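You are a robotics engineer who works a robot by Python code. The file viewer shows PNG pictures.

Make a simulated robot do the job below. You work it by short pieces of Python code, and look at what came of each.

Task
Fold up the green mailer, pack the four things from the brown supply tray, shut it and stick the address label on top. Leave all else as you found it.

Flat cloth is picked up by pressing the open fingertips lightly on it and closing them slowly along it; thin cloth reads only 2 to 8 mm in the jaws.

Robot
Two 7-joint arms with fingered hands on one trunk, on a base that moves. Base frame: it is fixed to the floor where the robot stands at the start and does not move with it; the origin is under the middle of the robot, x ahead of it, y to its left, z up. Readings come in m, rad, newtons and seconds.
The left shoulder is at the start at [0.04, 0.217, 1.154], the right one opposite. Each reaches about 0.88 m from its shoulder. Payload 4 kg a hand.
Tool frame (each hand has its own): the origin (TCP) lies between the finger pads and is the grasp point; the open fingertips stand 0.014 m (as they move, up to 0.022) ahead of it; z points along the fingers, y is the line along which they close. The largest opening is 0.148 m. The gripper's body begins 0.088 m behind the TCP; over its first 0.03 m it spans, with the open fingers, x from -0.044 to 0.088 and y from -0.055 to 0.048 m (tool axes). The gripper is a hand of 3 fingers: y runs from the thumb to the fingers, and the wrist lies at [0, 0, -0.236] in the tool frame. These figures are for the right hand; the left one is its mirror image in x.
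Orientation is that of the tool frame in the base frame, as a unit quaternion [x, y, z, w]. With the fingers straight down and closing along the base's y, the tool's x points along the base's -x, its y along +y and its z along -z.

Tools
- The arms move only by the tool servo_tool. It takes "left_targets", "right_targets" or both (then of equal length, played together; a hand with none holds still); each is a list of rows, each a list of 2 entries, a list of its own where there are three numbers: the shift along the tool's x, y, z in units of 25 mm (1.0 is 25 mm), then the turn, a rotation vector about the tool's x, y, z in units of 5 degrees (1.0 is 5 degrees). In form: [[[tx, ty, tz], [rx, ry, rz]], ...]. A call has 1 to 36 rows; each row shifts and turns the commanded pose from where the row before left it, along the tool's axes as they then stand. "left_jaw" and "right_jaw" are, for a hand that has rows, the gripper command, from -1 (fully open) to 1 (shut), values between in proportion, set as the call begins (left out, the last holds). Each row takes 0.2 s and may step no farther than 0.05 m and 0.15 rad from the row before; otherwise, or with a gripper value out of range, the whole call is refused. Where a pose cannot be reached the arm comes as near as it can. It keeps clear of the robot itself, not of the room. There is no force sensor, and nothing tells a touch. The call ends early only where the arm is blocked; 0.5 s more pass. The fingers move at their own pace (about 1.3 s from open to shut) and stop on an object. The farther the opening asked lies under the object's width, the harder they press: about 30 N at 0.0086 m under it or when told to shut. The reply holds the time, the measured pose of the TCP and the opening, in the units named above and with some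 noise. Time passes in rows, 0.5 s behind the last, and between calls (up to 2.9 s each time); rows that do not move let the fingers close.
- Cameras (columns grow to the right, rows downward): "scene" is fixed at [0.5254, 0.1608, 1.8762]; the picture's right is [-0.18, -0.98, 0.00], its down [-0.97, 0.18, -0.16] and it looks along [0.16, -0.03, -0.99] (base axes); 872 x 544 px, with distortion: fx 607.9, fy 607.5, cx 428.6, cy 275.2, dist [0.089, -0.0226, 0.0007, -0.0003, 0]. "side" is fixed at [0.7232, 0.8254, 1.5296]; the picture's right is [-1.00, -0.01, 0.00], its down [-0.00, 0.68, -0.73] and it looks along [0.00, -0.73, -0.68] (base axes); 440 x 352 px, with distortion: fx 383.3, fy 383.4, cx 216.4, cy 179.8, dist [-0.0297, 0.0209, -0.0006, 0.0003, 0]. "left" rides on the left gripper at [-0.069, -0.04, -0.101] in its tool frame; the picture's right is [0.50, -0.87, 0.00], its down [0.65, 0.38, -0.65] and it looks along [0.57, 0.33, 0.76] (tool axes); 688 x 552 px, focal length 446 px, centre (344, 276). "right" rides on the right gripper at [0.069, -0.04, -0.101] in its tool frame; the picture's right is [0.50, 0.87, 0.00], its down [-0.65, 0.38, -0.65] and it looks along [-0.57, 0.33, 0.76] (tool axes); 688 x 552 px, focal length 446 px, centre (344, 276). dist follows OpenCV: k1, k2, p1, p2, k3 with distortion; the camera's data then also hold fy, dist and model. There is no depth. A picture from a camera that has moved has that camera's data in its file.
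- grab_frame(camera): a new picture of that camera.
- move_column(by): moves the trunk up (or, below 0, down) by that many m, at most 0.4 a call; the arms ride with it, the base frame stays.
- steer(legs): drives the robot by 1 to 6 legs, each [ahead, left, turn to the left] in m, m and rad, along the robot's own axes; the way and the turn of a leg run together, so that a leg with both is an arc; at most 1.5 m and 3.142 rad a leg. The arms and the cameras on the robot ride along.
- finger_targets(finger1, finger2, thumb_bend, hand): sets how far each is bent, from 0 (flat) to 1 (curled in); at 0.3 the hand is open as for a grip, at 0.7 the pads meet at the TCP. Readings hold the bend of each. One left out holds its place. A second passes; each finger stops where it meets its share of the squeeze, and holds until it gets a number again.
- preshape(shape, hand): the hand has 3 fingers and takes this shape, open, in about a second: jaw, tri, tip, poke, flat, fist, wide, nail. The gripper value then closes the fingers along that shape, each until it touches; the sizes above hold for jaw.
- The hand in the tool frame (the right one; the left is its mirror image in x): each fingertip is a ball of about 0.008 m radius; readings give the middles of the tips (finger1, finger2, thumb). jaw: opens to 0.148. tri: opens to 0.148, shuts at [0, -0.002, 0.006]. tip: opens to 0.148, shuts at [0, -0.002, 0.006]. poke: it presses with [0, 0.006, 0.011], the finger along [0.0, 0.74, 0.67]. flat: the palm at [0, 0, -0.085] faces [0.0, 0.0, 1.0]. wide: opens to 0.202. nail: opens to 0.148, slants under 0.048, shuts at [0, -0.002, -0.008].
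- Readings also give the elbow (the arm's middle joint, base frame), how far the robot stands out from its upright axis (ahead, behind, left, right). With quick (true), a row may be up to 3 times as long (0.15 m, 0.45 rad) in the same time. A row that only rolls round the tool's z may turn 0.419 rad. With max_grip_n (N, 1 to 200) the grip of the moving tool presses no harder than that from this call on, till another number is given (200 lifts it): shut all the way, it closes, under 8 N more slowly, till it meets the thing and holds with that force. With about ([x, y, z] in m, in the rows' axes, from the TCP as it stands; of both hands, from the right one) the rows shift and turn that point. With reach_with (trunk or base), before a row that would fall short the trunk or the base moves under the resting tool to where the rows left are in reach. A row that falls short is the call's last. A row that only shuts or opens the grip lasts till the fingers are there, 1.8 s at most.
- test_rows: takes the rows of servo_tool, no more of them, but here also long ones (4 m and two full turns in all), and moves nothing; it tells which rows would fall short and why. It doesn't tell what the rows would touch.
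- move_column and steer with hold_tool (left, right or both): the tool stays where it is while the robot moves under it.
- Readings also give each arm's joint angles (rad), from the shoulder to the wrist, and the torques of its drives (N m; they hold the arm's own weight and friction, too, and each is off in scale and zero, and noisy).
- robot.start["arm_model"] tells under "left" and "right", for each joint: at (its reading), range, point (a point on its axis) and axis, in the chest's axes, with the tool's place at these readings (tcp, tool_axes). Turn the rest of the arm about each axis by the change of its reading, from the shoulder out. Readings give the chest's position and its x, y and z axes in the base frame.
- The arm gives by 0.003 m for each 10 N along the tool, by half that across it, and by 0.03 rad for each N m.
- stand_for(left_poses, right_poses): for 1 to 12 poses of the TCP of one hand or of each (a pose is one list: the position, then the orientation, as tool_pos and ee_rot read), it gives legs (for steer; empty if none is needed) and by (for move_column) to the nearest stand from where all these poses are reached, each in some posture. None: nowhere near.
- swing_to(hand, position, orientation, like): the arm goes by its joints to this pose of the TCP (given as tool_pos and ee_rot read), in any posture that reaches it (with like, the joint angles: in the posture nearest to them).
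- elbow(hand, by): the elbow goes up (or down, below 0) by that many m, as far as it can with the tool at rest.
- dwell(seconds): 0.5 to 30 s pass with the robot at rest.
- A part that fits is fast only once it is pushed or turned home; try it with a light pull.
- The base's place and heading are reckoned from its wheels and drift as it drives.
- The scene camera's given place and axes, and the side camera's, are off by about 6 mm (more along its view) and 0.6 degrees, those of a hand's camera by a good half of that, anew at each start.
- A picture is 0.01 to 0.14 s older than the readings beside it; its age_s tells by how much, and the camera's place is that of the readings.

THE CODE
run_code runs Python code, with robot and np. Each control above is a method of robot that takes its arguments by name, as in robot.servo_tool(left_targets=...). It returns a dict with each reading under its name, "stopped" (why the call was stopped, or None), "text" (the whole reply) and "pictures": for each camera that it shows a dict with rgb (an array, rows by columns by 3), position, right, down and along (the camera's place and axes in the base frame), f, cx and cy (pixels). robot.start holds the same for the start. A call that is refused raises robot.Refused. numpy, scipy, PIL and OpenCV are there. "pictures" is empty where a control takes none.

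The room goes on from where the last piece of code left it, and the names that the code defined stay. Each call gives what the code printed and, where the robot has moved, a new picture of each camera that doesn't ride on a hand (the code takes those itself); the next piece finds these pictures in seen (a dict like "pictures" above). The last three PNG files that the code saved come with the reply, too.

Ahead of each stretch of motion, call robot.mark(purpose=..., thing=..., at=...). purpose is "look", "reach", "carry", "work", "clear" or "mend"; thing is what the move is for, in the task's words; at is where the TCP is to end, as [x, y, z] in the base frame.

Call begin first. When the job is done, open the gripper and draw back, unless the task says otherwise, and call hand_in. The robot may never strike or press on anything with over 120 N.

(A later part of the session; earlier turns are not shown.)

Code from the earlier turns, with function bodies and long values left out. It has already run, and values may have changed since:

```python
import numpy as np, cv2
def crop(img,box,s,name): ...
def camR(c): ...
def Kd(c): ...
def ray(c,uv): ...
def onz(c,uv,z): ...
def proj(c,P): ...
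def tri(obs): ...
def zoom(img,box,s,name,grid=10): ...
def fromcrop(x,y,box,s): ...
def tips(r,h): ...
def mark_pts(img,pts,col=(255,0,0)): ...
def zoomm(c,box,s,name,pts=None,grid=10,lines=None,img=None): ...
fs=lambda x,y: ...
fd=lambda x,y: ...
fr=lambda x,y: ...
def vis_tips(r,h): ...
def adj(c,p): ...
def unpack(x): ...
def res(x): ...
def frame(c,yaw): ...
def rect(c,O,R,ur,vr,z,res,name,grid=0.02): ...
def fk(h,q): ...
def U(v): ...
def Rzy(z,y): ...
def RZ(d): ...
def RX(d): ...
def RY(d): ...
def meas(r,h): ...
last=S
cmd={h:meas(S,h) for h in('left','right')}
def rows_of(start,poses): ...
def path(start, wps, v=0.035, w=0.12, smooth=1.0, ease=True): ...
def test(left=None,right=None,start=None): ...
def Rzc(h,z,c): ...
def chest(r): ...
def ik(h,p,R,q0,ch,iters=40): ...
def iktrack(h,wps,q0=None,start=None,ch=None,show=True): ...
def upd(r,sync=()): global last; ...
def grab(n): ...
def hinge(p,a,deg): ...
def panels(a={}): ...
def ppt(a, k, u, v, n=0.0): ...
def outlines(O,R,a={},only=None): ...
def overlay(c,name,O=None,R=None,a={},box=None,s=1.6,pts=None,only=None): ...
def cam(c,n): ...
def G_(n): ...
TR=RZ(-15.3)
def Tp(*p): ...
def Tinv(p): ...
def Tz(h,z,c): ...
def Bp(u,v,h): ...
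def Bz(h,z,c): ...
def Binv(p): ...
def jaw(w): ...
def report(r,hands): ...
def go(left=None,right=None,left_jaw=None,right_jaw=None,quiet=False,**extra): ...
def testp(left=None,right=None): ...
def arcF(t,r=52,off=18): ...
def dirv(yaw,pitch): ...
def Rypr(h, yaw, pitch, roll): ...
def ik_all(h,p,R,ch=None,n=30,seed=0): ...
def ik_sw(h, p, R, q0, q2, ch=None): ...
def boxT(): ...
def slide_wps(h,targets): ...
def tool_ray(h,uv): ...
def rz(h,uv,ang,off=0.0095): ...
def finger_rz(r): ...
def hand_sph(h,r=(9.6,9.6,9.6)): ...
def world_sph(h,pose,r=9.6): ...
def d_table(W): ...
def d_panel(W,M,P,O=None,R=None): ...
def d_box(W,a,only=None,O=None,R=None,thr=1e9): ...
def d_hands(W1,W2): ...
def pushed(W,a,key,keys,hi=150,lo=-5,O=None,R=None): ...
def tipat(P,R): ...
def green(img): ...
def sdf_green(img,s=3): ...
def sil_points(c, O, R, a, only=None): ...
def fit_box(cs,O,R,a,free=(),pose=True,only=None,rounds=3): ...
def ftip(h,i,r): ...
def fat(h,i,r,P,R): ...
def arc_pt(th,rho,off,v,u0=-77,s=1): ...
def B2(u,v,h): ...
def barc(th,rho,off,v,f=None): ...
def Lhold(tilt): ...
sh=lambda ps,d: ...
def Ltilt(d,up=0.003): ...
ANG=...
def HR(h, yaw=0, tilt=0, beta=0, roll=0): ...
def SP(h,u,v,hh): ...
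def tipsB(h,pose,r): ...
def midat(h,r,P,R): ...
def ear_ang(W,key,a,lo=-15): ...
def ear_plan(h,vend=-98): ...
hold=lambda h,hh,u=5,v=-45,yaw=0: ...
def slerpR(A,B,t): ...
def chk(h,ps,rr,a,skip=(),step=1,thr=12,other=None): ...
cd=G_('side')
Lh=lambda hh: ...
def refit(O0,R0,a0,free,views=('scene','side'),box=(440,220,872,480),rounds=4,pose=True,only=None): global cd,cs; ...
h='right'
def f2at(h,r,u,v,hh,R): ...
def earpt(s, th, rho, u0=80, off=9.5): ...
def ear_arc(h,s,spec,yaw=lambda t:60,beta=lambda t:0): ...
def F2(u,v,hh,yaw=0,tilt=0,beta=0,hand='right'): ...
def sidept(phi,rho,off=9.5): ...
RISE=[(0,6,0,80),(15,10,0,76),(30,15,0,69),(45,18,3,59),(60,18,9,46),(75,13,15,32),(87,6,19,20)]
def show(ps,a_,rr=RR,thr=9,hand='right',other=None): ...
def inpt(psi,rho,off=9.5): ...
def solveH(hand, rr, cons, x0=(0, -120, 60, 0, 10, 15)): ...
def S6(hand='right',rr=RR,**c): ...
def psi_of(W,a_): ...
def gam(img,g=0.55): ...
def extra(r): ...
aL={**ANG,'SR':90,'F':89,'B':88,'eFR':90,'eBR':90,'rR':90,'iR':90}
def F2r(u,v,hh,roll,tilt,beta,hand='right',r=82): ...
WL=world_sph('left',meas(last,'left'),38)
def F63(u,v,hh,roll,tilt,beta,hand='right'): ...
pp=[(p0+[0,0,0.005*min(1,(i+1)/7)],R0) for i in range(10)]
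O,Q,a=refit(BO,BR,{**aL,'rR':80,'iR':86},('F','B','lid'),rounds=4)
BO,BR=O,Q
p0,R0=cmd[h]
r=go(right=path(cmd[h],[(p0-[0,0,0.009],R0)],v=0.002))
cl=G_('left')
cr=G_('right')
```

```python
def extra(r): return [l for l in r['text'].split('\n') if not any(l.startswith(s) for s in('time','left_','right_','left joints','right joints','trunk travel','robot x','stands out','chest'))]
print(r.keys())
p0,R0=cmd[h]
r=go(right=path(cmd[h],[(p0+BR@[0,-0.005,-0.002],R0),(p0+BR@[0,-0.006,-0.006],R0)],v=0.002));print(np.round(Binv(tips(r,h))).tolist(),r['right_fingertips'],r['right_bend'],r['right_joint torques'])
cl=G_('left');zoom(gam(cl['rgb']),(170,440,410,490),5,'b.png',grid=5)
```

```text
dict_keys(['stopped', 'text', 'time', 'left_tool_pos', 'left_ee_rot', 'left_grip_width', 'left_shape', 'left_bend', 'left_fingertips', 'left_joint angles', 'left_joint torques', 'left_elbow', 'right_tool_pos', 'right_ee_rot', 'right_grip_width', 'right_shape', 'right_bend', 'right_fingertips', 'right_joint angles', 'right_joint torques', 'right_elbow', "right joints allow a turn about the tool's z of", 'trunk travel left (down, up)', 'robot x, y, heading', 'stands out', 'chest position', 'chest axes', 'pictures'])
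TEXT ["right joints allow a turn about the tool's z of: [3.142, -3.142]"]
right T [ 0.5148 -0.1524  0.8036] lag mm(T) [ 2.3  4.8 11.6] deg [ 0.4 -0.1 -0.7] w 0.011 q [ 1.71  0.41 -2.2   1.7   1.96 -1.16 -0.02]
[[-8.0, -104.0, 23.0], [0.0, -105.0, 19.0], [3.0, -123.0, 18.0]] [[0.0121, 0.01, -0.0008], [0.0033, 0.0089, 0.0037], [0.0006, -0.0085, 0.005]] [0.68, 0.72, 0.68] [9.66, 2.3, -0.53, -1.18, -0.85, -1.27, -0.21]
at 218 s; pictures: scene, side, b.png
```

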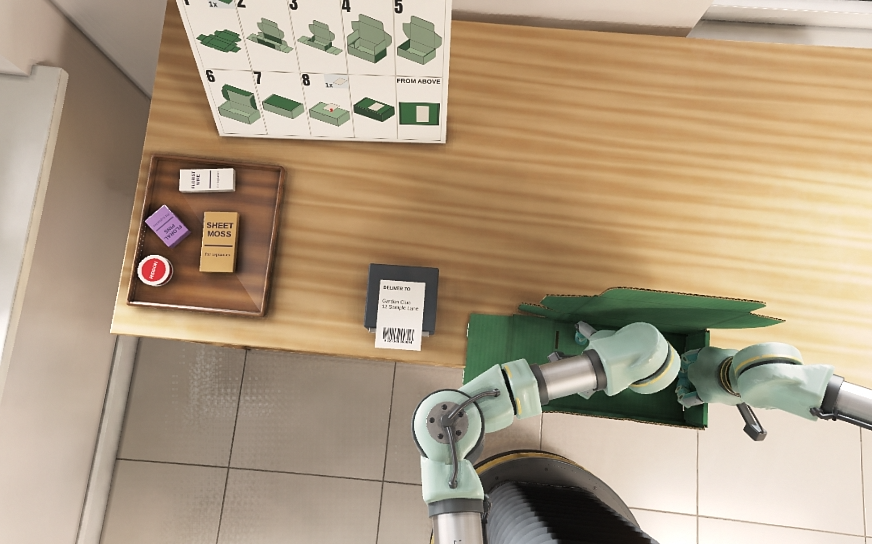

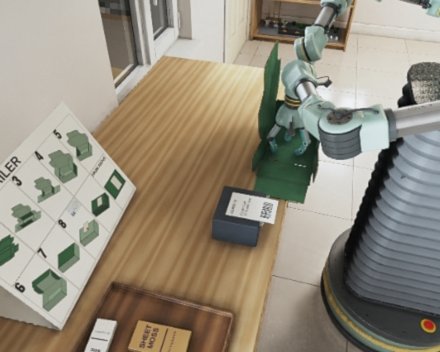

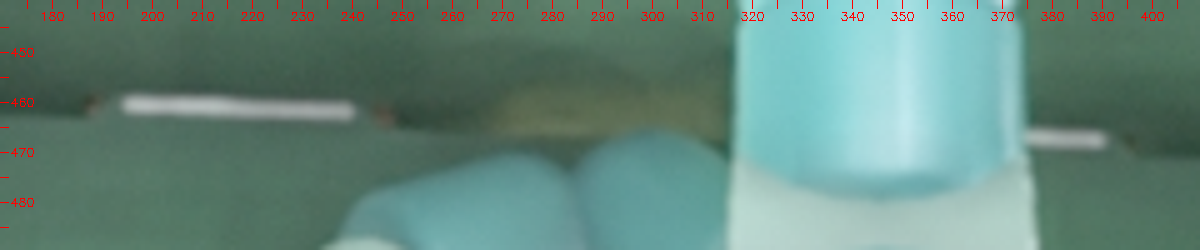

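```python
p0,R0=cmd[h]
r=go(right=path(cmd[h],[(p0+BR@[0,0.004,0.006],R0)],v=0.003),quiet=True)
r=go(right=[cmd[h]]*8,right_jaw=1,max_grip_n=8);print(np.round(Binv(tips(r,h))).tolist(),r['right_fingertips'],r['right_bend'],r['right_joint torques'])
cl=G_('left');zoom(gam(cl['rgb']),(170,440,410,490),5,'b.png',grid=5)
cr=G_('right');zoom(gam(cr['rgb']),(110,300,300,400),6,'c.png')
```

```text
TEXT ["right joints allow a turn about the tool's z of: [3.142, -3.142]"]
TEXT ["right joints allow a turn about the tool's z of: [3.142, -3.142]"]
right T [ 0.515  -0.1519  0.8039] lag mm(T) [2.6 1.3 5.9] deg [ 0.  -0.1 -0.6] w 0.0099 q [ 1.71  0.41 -2.2   1.7   1.96 -1.16 -0.02]
[[-10.0, -102.0, 21.0], [1.0, -105.0, 18.0], [4.0, -124.0, 17.0]] [[0.0143, 0.0116, 0.0023], [0.0035, 0.0093, 0.0046], [-0.0003, -0.0097, 0.0061]] [0.66, 0.72, 0.68] [12.88, 0.39, 2.61, -0.43, -0.24, -0.16, -0.09]
at 221 s; pictures: scene, side, b.png, c.png
```

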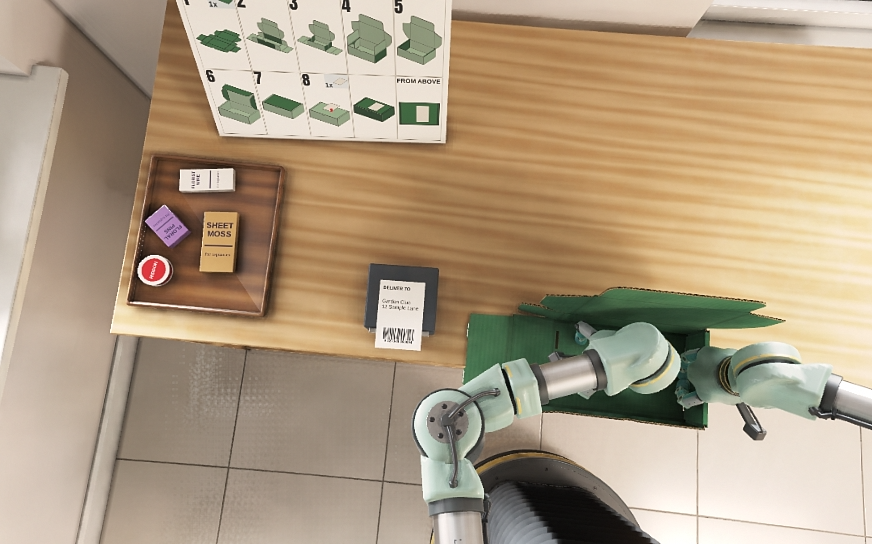

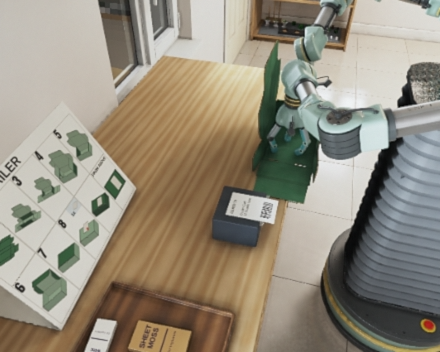

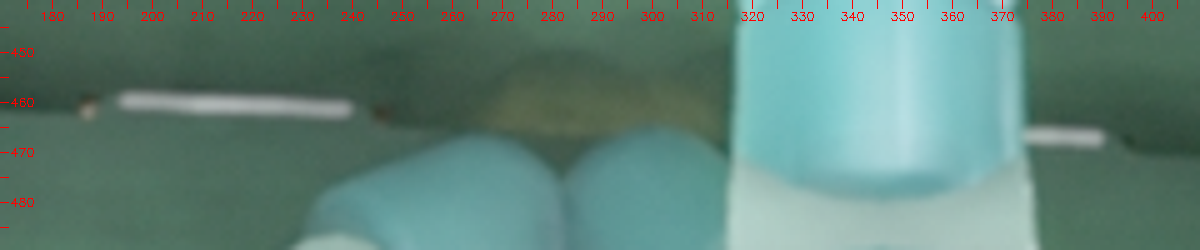

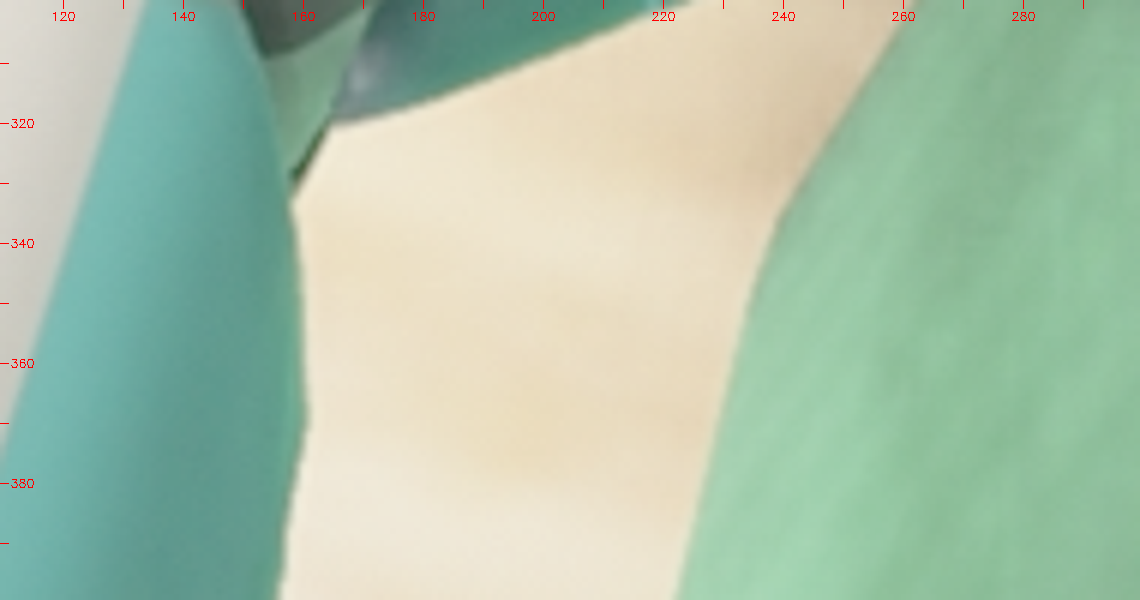

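```python
def avg(n,k=12):
    L=[G_(n) for _ in range(k)];c=dict(L[-1]);c['rgb']=np.mean([x['rgb'] for x in L],0);return c
ca=avg('left')
def stretch(im,box,s,name,lo=None,hi=None,grid=5):
    x=im[box[1]:box[3],box[0]:box[2]];lo=np.percentile(x,0.5) if lo is None else lo;hi=np.percentile(x,93) if hi is None else hi
    zoom((np.clip((im-lo)/(hi-lo),0,1)**0.8*255).astype(np.uint8),box,s,name,grid)
stretch(ca['rgb'],(172,448,222,474),22,'a.png');stretch(ca['rgb'],(222,450,272,476),22,'b.png');stretch(ca['rgb'],(370,452,440,482),16,'c.png')
print(ca['rgb'][454:468,187].round().tolist());print(ca['rgb'][454:468,200].round().tolist());print(ca['rgb'][454:468,178].round().tolist())
```

```text
[[22.0, 38.0, 28.0], [21.0, 36.0, 27.0], [20.0, 35.0, 26.0], [21.0, 35.0, 26.0], [20.0, 31.0, 23.0], [17.0, 23.0, 15.0], [32.0, 33.0, 24.0], [64.0, 63.0, 51.0], [80.0, 82.0, 68.0], [63.0, 72.0, 58.0], [41.0, 57.0, 45.0], [34.0, 55.0, 43.0], [33.0, 56.0, 44.0], [33.0, 57.0, 45.0]]
[[23.0, 40.0, 30.0], [22.0, 38.0, 29.0], [21.0, 37.0, 28.0], [25.0, 38.0, 32.0], [54.0, 65.0, 60.0], [94.0, 104.0, 101.0], [108.0, 118.0, 115.0], [80.0, 93.0, 89.0], [44.0, 61.0, 53.0], [31.0, 52.0, 42.0], [31.0, 54.0, 42.0], [31.0, 54.0, 42.0], [31.0, 55.0, 43.0], [32.0, 56.0, 44.0]]
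[[21.0, 36.0, 27.0], [20.0, 35.0, 26.0], [19.0, 34.0, 25.0], [18.0, 32.0, 24.0], [16.0, 30.0, 22.0], [16.0, 28.0, 21.0], [14.0, 28.0, 20.0], [14.0, 29.0, 21.0], [21.0, 39.0, 29.0], [31.0, 52.0, 41.0], [33.0, 56.0, 45.0], [33.0, 56.0, 44.0], [32.0, 56.0, 44.0], [32.0, 57.0, 44.0]]
at 221 s; pictures: a.png, b.png, c.png
```

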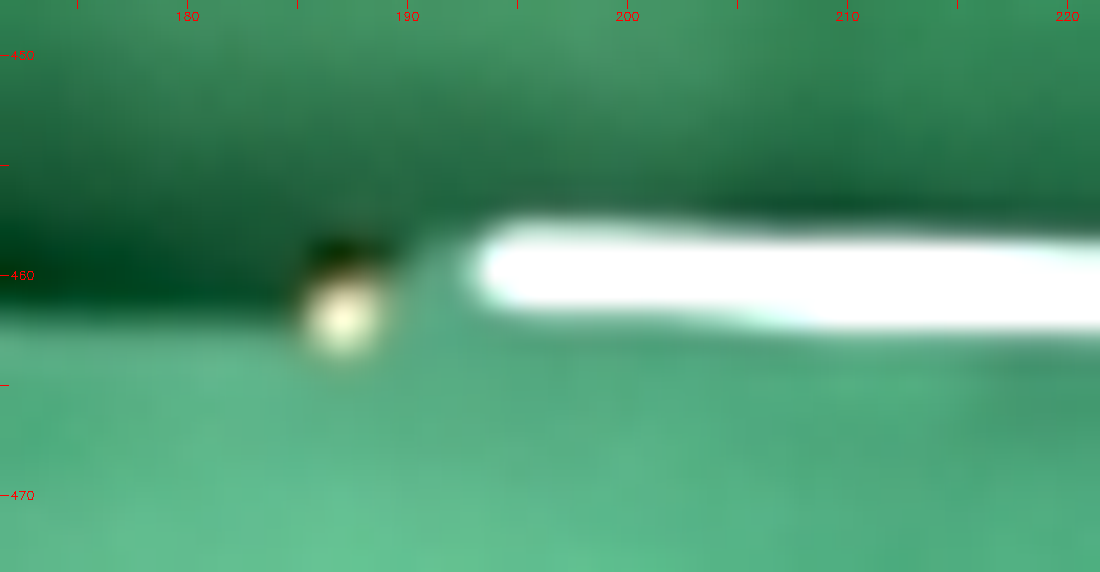

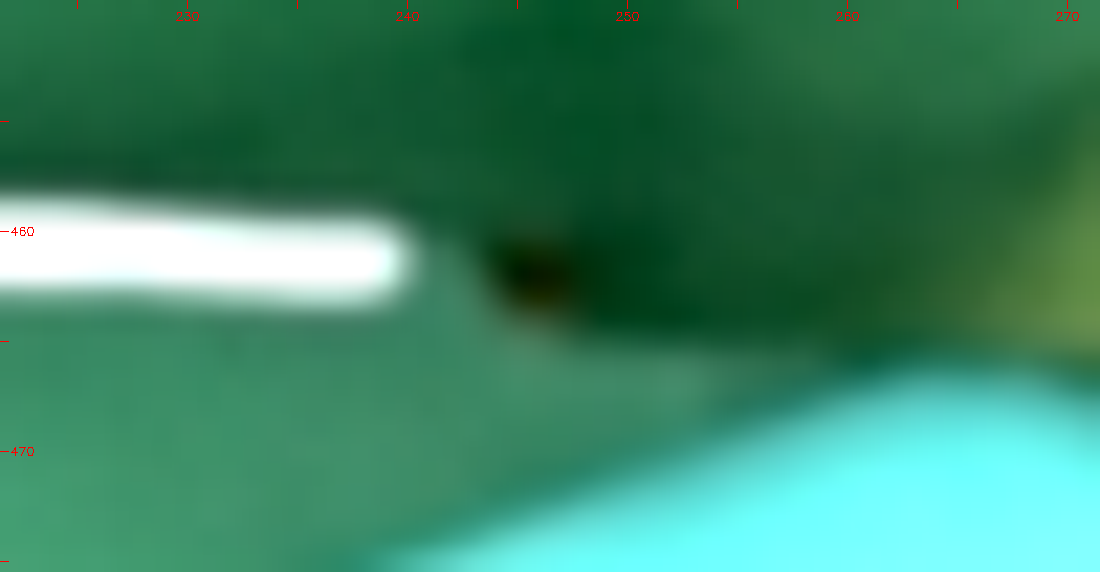

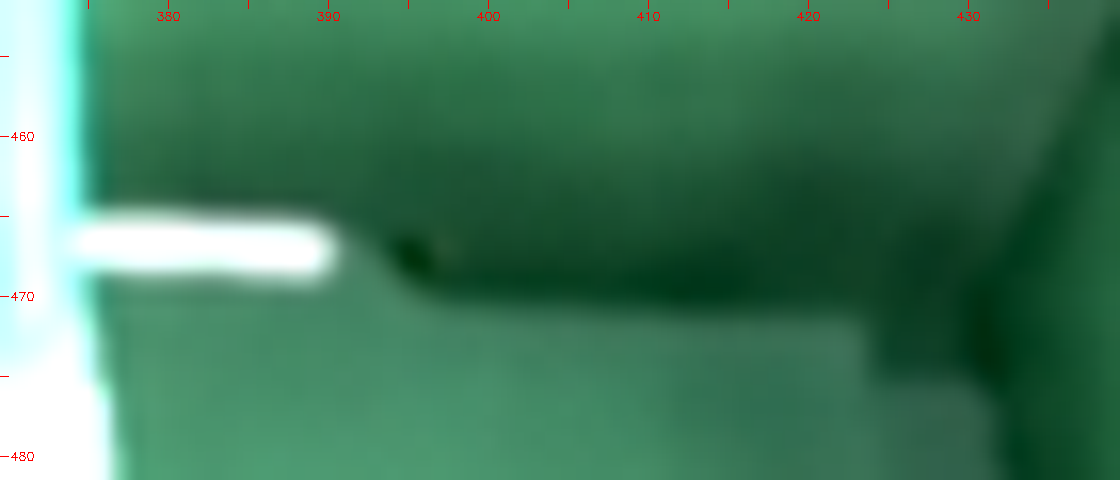

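```python
p0,R0=cmd[h];pm=meas(last,h)[0]
r=go(right=path(cmd[h],[(np.r_[p0[:2],pm[2]],R0)],v=0.003)+[(np.r_[p0[:2],pm[2]],R0)]*3,right_jaw=jaw(0.074),max_grip_n=200);print(np.round(Binv(tips(r,h))).tolist(),r['right_bend'],r['right_joint torques'])
cb=avg('left');stretch(cb['rgb'],(172,448,262,476),13,'a.png');stretch(cb['rgb'],(370,452,440,482),16,'c.png')
print(cb['rgb'][454:468,200,1].round().tolist());print(cb['rgb'][454:468,178,1].round().tolist())
```

```text
TEXT ["right joints allow a turn about the tool's z of: [3.142, -3.142]"]
right T [ 0.5129 -0.1529  0.8038] lag mm(T) [ 0.4  0.3 -0.1] deg [ 0.  -0.1 -0.2] w 0.0745 q [ 1.72  0.41 -2.2   1.7   1.96 -1.16 -0.02]
[[-38.0, -92.0, 17.0], [41.0, -91.0, 17.0], [2.0, -160.0, 16.0]] [0.49, 0.5, 0.5] [17.58, -0.72, 6.21, -0.06, 0.07, 0.12, 0.04]
[78.0, 86.0, 90.0, 96.0, 100.0, 104.0, 108.0, 110.0, 111.0, 111.0, 111.0, 111.0, 113.0, 113.0]
[35.0, 34.0, 32.0, 29.0, 28.0, 26.0, 28.0, 38.0, 51.0, 55.0, 55.0, 55.0, 55.0, 54.0]
at 223 s; pictures: scene, side, a.png, c.png
```

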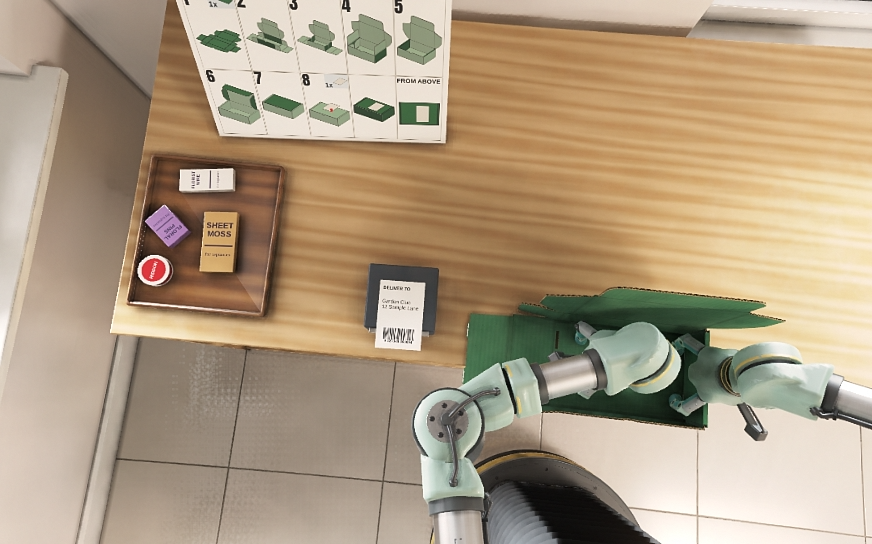

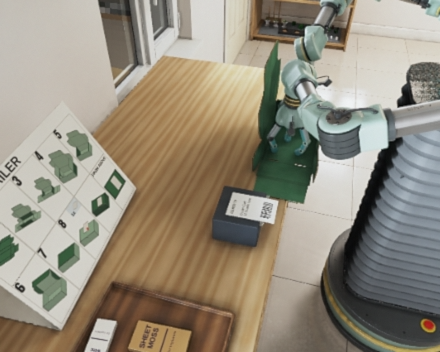

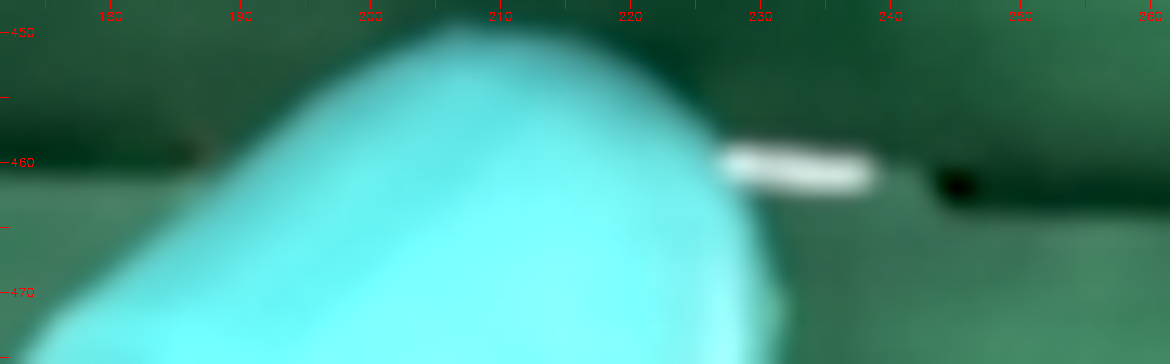

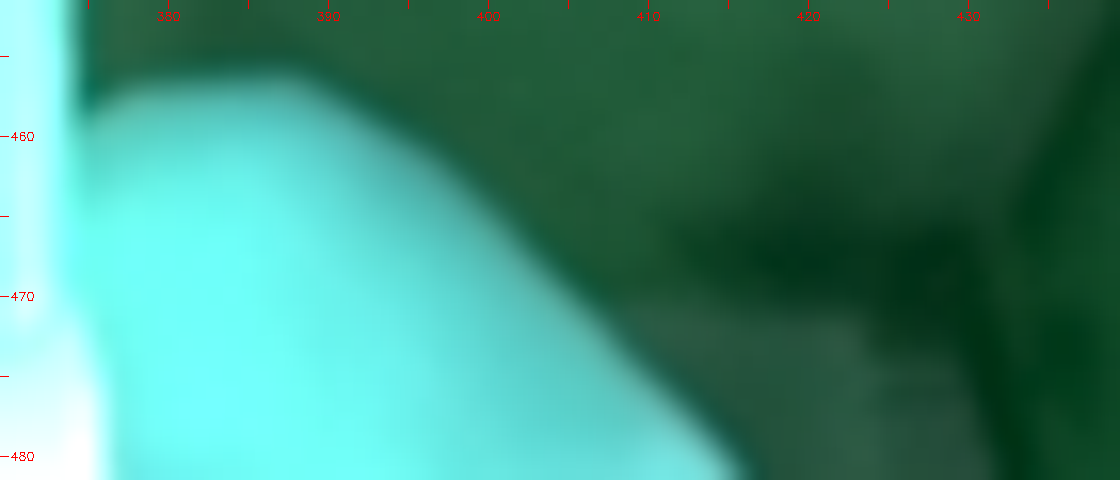

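```python
Rv=HR(h,0,0,0)
TP=[(Bp(2,-114,80),Rv),(Bp(3,-122,103),Rv),(Bp(4,-138,104),Rv),(Bp(4,-138,95),Rv,0.012),(Bp(4,-138,80),Rv,0.004)]
pr=path(cmd[h],TP,v=0.025);chk(h,pr,45,ANG,thr=3,other=lambda i:WL)
robot.mark(purpose='work',thing='green mailer (press right wall top down)',at=[float(x) for x in pr[-1][0]])
r=go(right=pr);print(np.round(Binv(tips(r,h)),1).tolist(),r['right_bend'],r['right_joint torques'])
cb=avg('left');stretch(cb['rgb'],(172,448,262,476),13,'a.png');stretch(cb['rgb'],(370,452,440,482),16,'b.png')
print(cb['rgb'][454:468,200,1].round().tolist());print(cb['rgb'][454:468,178,1].round().tolist())
cr=G_('right');overlay(cr,'c.png',a=ANG,s=1.3,only=['slotRa'])
```

```text
6 [   4. -138.   89.] {'SR': (0.9, 'f1d'), 'rR': (-0.7, 'f1d'), 'iR': (0.7, 'f2d')}  
7 [   4. -138.   86.] {'eFR': (0.7, 'f1d'), 'eBR': (0.3, 'f2d'), 'SR': (-2.7, 'f1d'), 'rR': (-4.5, 'f1d'), 'iR': (-3.1, 'f2d')}  
8 [   4. -138.   82.] {'eFR': (-3.0, 'f1d'), 'eBR': (-3.4, 'f2d'), 'SR': (-5.9, 'f1d'), 'rR': (-8.2, 'f1d'), 'iR': (-6.7, 'f2d')}  
9 [   4. -138.   80.] {'eFR': (-4.8, 'f1d'), 'eBR': (-5.2, 'f2d'), 'SR': (-7.0, 'f1d'), 'rR': (-10.0, 'f1d'), 'iR': (-8.2, 'f2d')}  
TEXT ["right joints allow a turn about the tool's z of: [3.316, -3.142]"]
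right T [ 0.5142 -0.176   0.8706] lag mm(T) [-0.5  0.   9.6] deg [ 0.8 -0.1  0. ] w 0.0744 q [ 1.85  0.49 -2.18  1.76  2.09 -1.24 -0.07]
[[-36.8, -115.4, 84.8], [42.2, -114.4, 84.6], [3.3, -183.3, 82.5]] [0.5, 0.5, 0.5] [9.59, -1.05, 2.51, -0.08, -0.21, 0.11, 0.04]
[39.0, 39.0, 38.0, 38.0, 43.0, 50.0, 52.0, 52.0, 52.0, 54.0, 55.0, 56.0, 57.0, 58.0]
[35.0, 34.0, 32.0, 30.0, 29.0, 36.0, 50.0, 57.0, 57.0, 57.0, 56.0, 57.0, 56.0, 57.0]
at 225 s; pictures: scene, side, a.png, b.png, c.png
```

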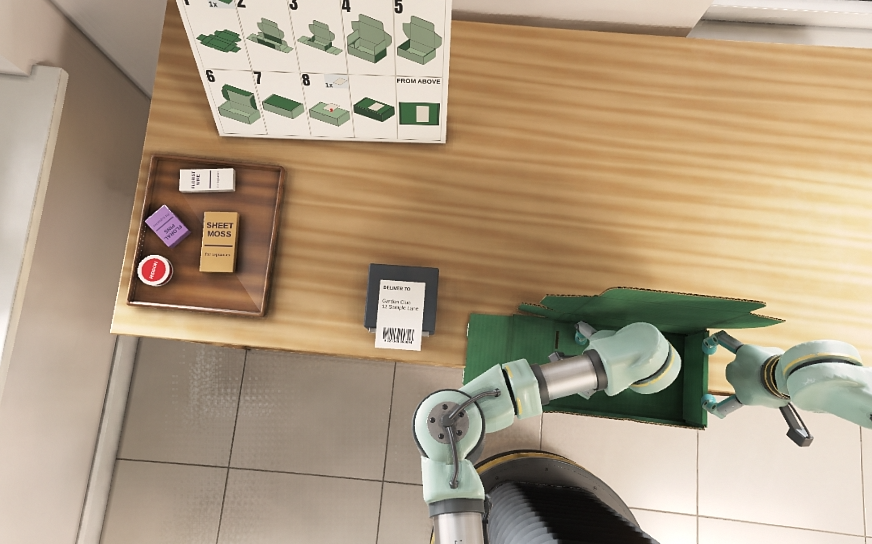

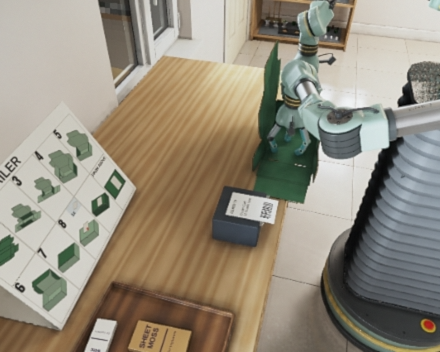

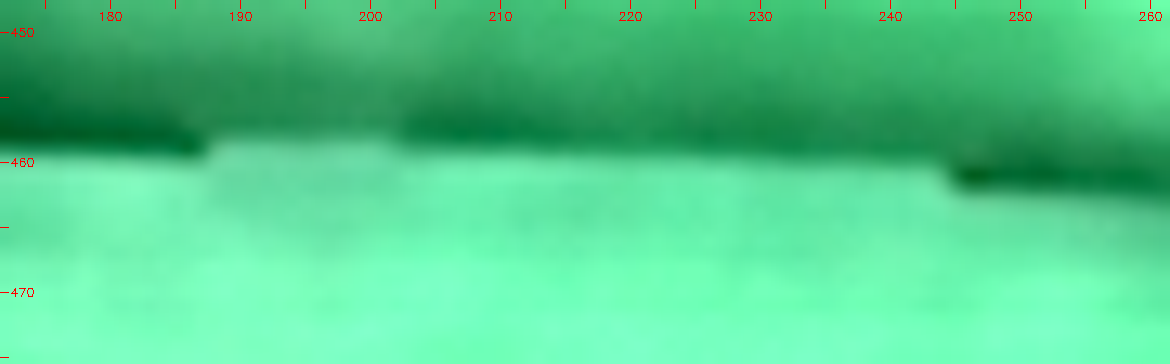

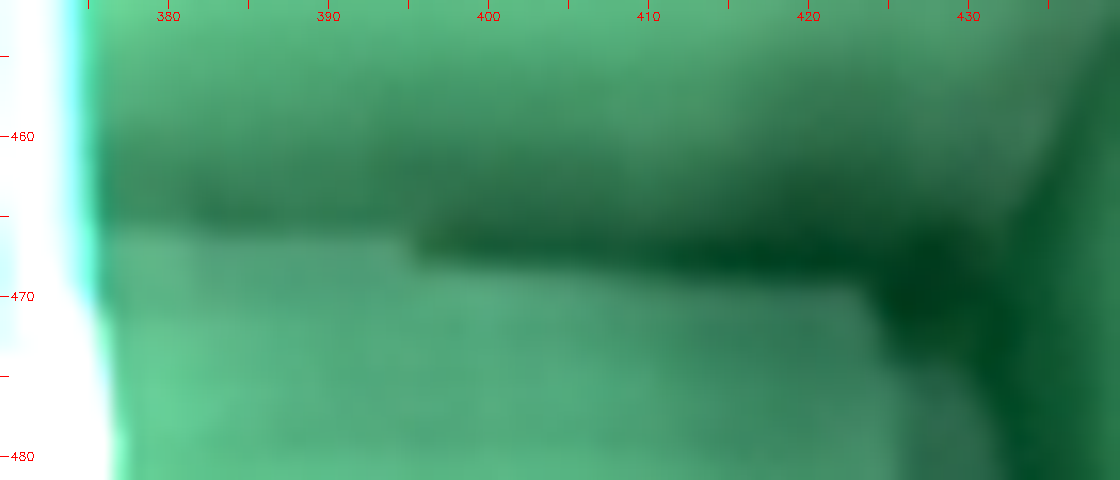

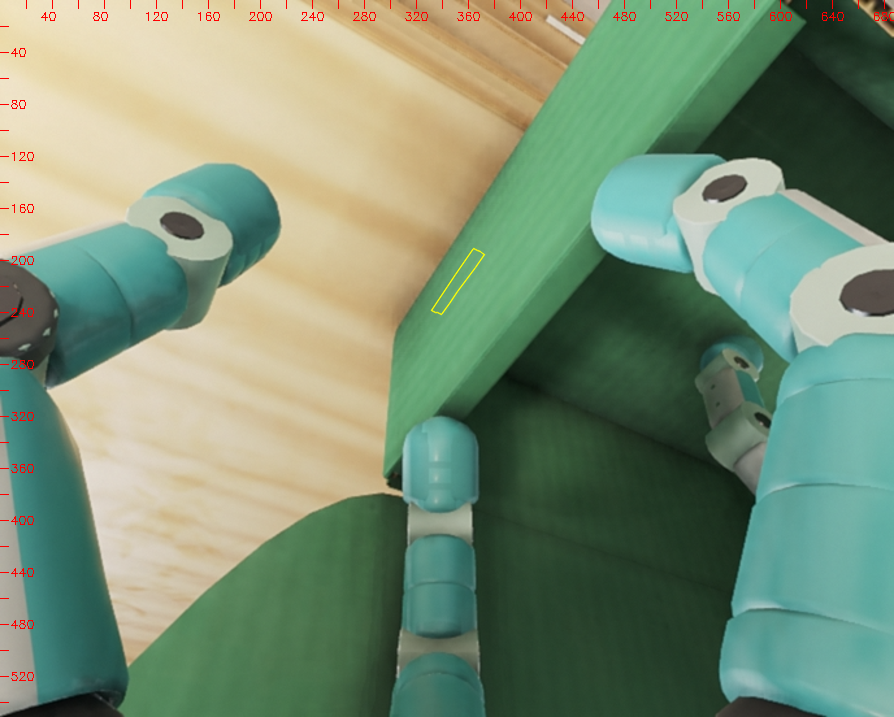

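```python
O,Q,a=refit(BO,BR,ANG,('F','B','lid','eFL','eBL'),rounds=4);BO,BR=O,Q;ANG.update(a)
def d_disp(W):
    c=W[0]@TR;out=[]
    for lo,hi in (((0.545,0.297,0.778),(0.66,0.42,0.853)),((0.505,0.315,0.850),(0.63,0.40,0.855))):
        out.append((np.linalg.norm(np.maximum(np.maximum(np.array(lo)-c,c-np.array(hi)),0),axis=1)-W[1]).min())
    return round(min(out)*1000)
def chk2(h,ps,rr,a,skip=(),thr=6,other=None):
    chk(h,ps,rr,a,skip,thr=thr,other=other);print('dispenser',min(d_disp(world_sph(h,p,rr)) for p in ps))
L='left';FL=lambda u,v,hh,yaw=0,tilt=0,beta=0:F2(u,v,hh,yaw,tilt,beta,'left')
# swap, part 1
l1=path(cmd[L],[(cmd[L][0]+[0,0,0.02],cmd[L][1],0.012),(Bp(2,55,70),HR(L,60)),(Bp(-8,80,108),HR(L,60))],v=0.03)
r1=path(cmd['right'],[(Bp(4,-137,100),HR('right',0),0.012),(Bp(2,-105,110),HR('right',22))],v=0.016,w=0.12)
chk2(L,l1,40,ANG,skip=('floor',),thr=4);chk('right',r1[2:],45,ANG,thr=4)
l2w=[(Bp(-5,170,108),HR(L,60)),FL(45,-187,88,60),FL(104,-187,76,60),FL(106,-184,45,60),FL(104,-176,20,60)]
l2=path(l1[-1],l2w,v=0.028,w=0.1)
r2=path(r1[-1],[(Bp(4,-55,105),HR('right',55)),(Bp(5,-47,75),HR('right',60)),(Bp(5,-47,24),HR('right',60)),(Bp(5,-47,4),HR('right',60),0.007)],v=0.025,w=0.12)
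for rr in (45,82): chk2(L,l2,rr,ANG,other=lambda i:world_sph('right',r2[min(i,len(r2)-1)],45))
chk('right',r2,45,ANG,skip=('floor',),thr=4)
ABL=ear_arc(L,1,[(0,58,20,79),(25,57,20,78),(50,55,22,78),(70,54,24,78),(90,54,25,79),(110,54,26,80),(130,54,26,81),(150,54,26,81)],yaw=lambda t:60-max(0,t-70)*0.19)
l3=path(l2[-1],ABL,v=0.013,w=0.06);WRh=world_sph('right',(Bp(5,-47,16),HR('right',60)),45)
chk2(L,l3,82,ANG,skip=('eBL',),other=lambda i:WRh)
print(len(l1),len(r1),len(l2),len(r2),len(l3),testp(l1+l2+l3,r1+r2))
iktrack(L,[l1[-1]]+l2w[1::2]+ABL[::3])
```

```text
fit: inliers 0.60 pose [ 0.5126 -0.0371  0.781 ] -0.91 {'F': 88.0, 'B': 87.4, 'lid': -0.8, 'eFL': -4.9, 'eBL': -8.8}
0 [ 8. 49. 11.] {} (-2.9, 'f2d') 
dispenser 190
dispenser 30
10 [105. 267.  64.] {'eBL': (3.9, 'f2d')}  
11 [105. 262.  38.] {'eBL': (3.6, 'f2d')}  
12 [104. 258.  26.] {'eBL': (2.5, 'f2m')}  
dispenser 15
9 [  5. -47.  14.] {} (0.9, 'f2d') 
10 [  5. -47.   7.] {} (-6.0, 'f2d') 
11 [  5. -47.   4.] {} (-9.5, 'f2d') 
dispenser 26
6 6 13 12 14 every row is in reach
left [ 1.4   0.38 -1.44  1.7  -2.4   2.04  1.13] err 0.000 elbow [0.47 0.19 1.1 ] wrist [ 0.5  -0.09  1.12]
left [ 1.4   0.72 -1.45  1.53 -2.31  1.91  0.7 ] err 0.000 elbow [0.45 0.31 1.11] wrist [0.6  0.07 1.11]
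left [ 1.35  0.55 -1.46  1.15 -2.3   1.8   0.55] err 0.000 elbow [0.46 0.25 1.09] wrist [0.66 0.05 1.07]
left [ 1.3   0.57 -1.45  1.24 -2.32  1.77  0.63] err 0.000 elbow [0.45 0.25 1.08] wrist [0.64 0.05 1.04]
left [ 1.27  0.64 -1.45  1.56 -2.38  1.82  0.85] err 0.000 elbow [0.45 0.28 1.07] wrist [0.58 0.04 1.05]
left [ 1.25  0.55 -1.43  1.61 -2.45  1.89  1.15] err 0.000 elbow [0.45 0.25 1.06] wrist [ 0.55 -0.01  1.05]
at 225 s; pictures: scene, side, a.png
```

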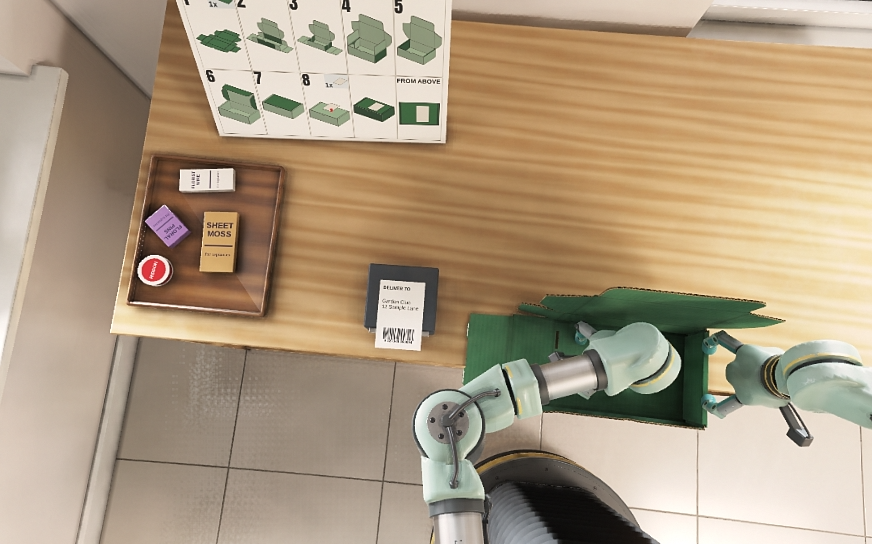

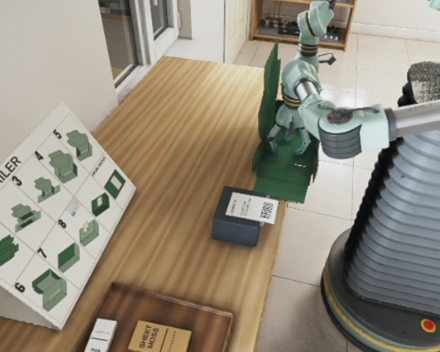

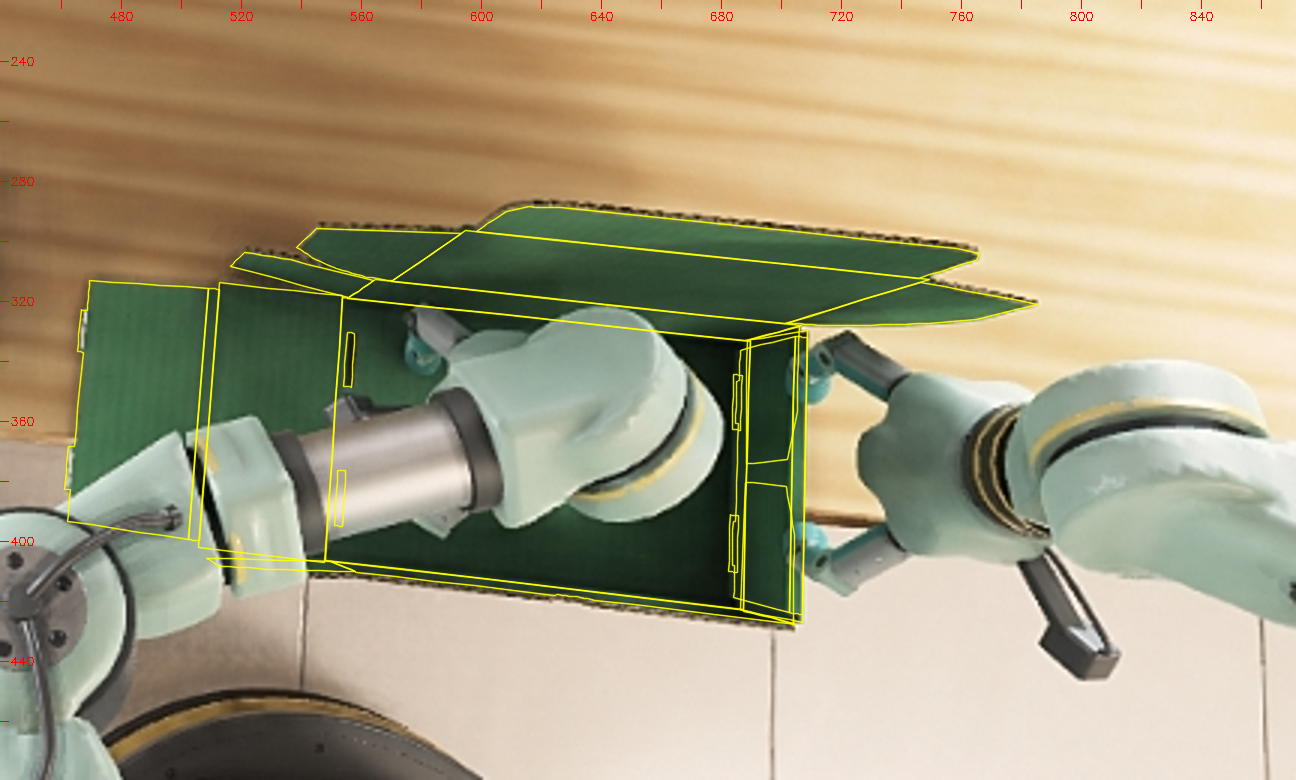

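```python
HOP=[FL(30,-118,26,52),FL(15,-150,36,58),FL(-30,-172,72,58),FL(-75,-178,82,56),FL(-104,-178,70,54),FL(-103,-176,21,52,0,4)]
AFL=ear_arc(L,-1,[(0,58,20,79),(25,57,20,78),(50,55,22,78),(70,54,24,78),(90,54,25,79),(110,54,26,80),(130,54,26,81),(150,54,26,81)],yaw=lambda t:52+t*0.16,beta=lambda t:max(0,4-t*0.1))
T0L=[FL(-30,-118,28,68),FL(-22,-172,38,54,0,5),FL(-75,-192,46,32,-4,28),FL(-118,-186,18,15,-2,56),FL(-104,-177,-17,8,0,77),FL(-58,-176,-16,6,0,80)]
T1L=[FL(-57+max(0,p-15)*0.3,*sidept(p,57),y,t,b) for p,y,t,b in RISE]
q=iktrack(L,[l1[-1]]+l2w+ABL+HOP+AFL,show=False);print(np.round(q,2))
iktrack(L,T0L+T1L,q0=q,start=AFL[-1])
print(test(left=[l1[-1],l2w[1],l2w[-1],ABL[4],HOP[3],AFL[0],AFL[-1]]+path(AFL[-1],T0L+T1L,v=0.05,w=0.15)))
```

```text
[ 1.28  0.57 -1.51  1.78 -2.41  1.85  0.86]
left [ 1.26  0.67 -1.48  1.79 -2.41  1.84  0.9 ] err 0.000 elbow [0.44 0.29 1.07] wrist [0.52 0.03 1.05]
left [ 1.17  0.86 -1.36  1.89 -2.4   1.77  1.07] err 0.000 elbow [0.41 0.36 1.07] wrist [0.52 0.1  1.05]
left [ 0.71  1.17 -1.19  2.39 -2.82  1.36  1.85] err 0.000 elbow [0.31 0.46 1.04] wrist [0.37 0.18 1.01]
left [-0.44 -0.19  0.4   2.35 -2.86  1.31  0.42] err 0.083 elbow [-0.03  0.15  0.82] wrist [0.24 0.2  0.88]
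left [-0.47 -0.23  0.33  1.91 -1.92  0.62 -0.12] err 0.000 elbow [-0.04  0.14  0.83] wrist [0.22 0.17 0.75]
left [-0.35 -0.24  0.32  1.8  -1.86  0.56 -0.19] err 0.000 elbow [-0.01  0.12  0.81] wrist [0.26 0.15 0.74]
left [-0.35 -0.24  0.32  1.82 -1.9   0.56 -0.15] err 0.000 elbow [-0.01  0.12  0.81] wrist [0.26 0.15 0.74]
left [-0.35 -0.21  0.33  1.94 -2.22  0.7   0.13] err 0.000 elbow [-0.    0.13  0.81] wrist [0.27 0.16 0.77]
left [-0.32 -0.17  0.34  2.08 -2.57  0.97  0.35] err 0.000 elbow [0.01 0.14 0.81] wrist [0.29 0.18 0.82]
left [-0.28  0.01  0.2   2.22 -2.86  1.22  0.72] err 0.008 elbow [0.04 0.2  0.8 ] wrist [0.31 0.18 0.87]
left [-0.12  0.61 -0.25  2.32 -2.86  1.36  1.56] err 0.060 elbow [0.15 0.37 0.86] wrist [0.34 0.18 0.93]
left [ 0.63  1.   -1.14  2.35 -2.86  1.31  2.34] err 0.054 elbow [0.32 0.42 0.99] wrist [0.37 0.14 0.98]
left [ 0.73  0.93 -1.1   2.32 -2.7   1.51  2.33] err 0.000 elbow [0.35 0.39 0.99] wrist [0.39 0.12 1.01]
left hand would fall short: row 15, 16, 17, 18, 19, 20, 21, 22, 23, 24, 25, 26, 27, 28 (row 15: joint 5 at its end (1 is at the shoulder); short by 0.018 m and 0.122 rad; another posture of the arm reaches the last pose; with reach_with the robot looks for a place from which the rows are in reach)
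left fingertips at the last pose, as now bent (base frame): [[0.401, 0.012, 0.797], [0.46, -0.005, 0.818], [0.451, 0.055, 0.787]]
at 225 s; pictures: scene, side
```

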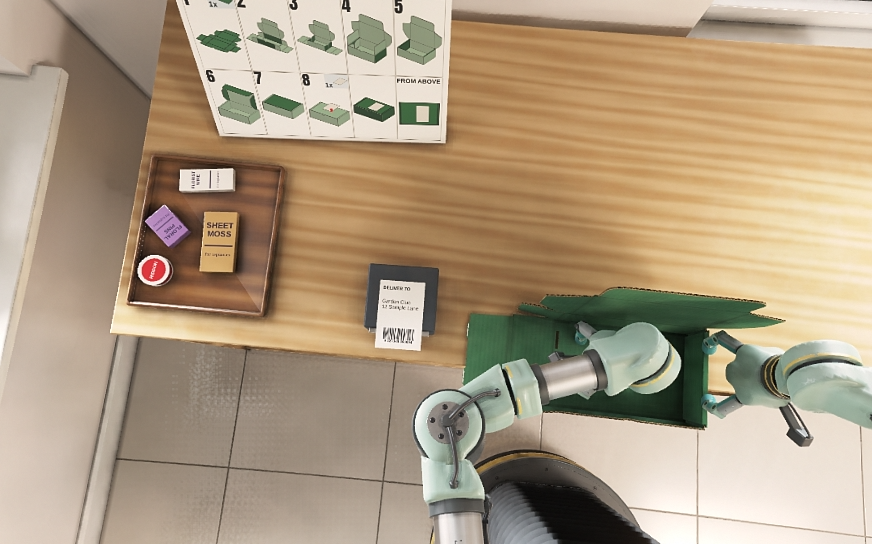

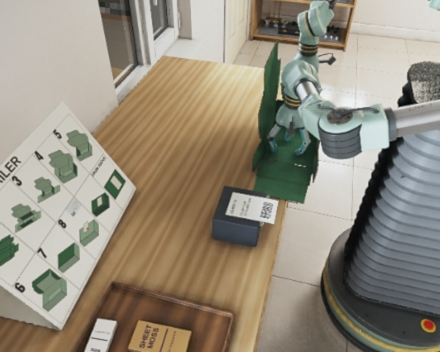

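```python
l2w[-2]=FL(108,-184,45,60);l2w[-1]=FL(107,-176,20,60);l2=path(l1[-1],l2w,v=0.028,w=0.1)
robot.mark(purpose='reach',thing='green mailer (floor and back left ear)',at=[float(x) for x in l2[-1][0]])
r=go(l1,r1,quiet=True)
r=go(l2,r2,left_jaw=-1)
print(np.round(Binv(tips(r,L))).tolist(),np.round(Binv(tips(r,'right'))).tolist(),r['right_joint torques'])
O,Q,a=refit(BO,BR,ANG,('F','B','lid','eFL','eBL'),rounds=4)
cr=G_('right');overlay({**cr,'rgb':gam(cr['rgb'],.7)},'c.png',O,Q,a,s=1.4);overlay(cd,'b.png',O,Q,a,box=(200,20,370,260),s=4)
```

```text
TEXT ["left joints allow a turn about the tool's z of: [4.363, -2.094]", "right joints allow a turn about the tool's z of: [3.665, -3.316]"]
TEXT ["left joints allow a turn about the tool's z of: [3.665, -2.618]", "right joints allow a turn about the tool's z of: [4.189, -2.094]"]
left T [0.6235 0.2191 0.8056] lag mm(T) [-0.2 -0.1 -1.4] deg [ 0.1 -0.  -0.3] w 0.1476 q [ 1.33  0.53 -1.49  1.16 -2.29  1.74  0.59]
right T [ 0.5161 -0.0814  0.7972] lag mm(T) [-0.8  2.8 12.2] deg [ 0.2  0.6 -0.3] w 0.0738 q [ 1.57  0.3  -1.98  1.58  1.96 -1.37 -0.93]
[[37.0, 299.0, 18.0], [106.0, 176.0, 18.0], [179.0, 299.0, 19.0]] [[-35.0, -67.0, 10.0], [4.0, 0.0, 10.0], [43.0, -67.0, 9.0]] [8.38, -0.9, 0.6, 0.11, -0.84, 0.72, 0.27]
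fit: inliers 0.57 pose [ 0.5129 -0.0381  0.781 ] -0.91 {'F': 87.7, 'B': 87.2, 'lid': -0.4, 'eFL': -5.9, 'eBL': -8.3}
at 232 s; pictures: scene, side, a.png, c.png, b.png
```

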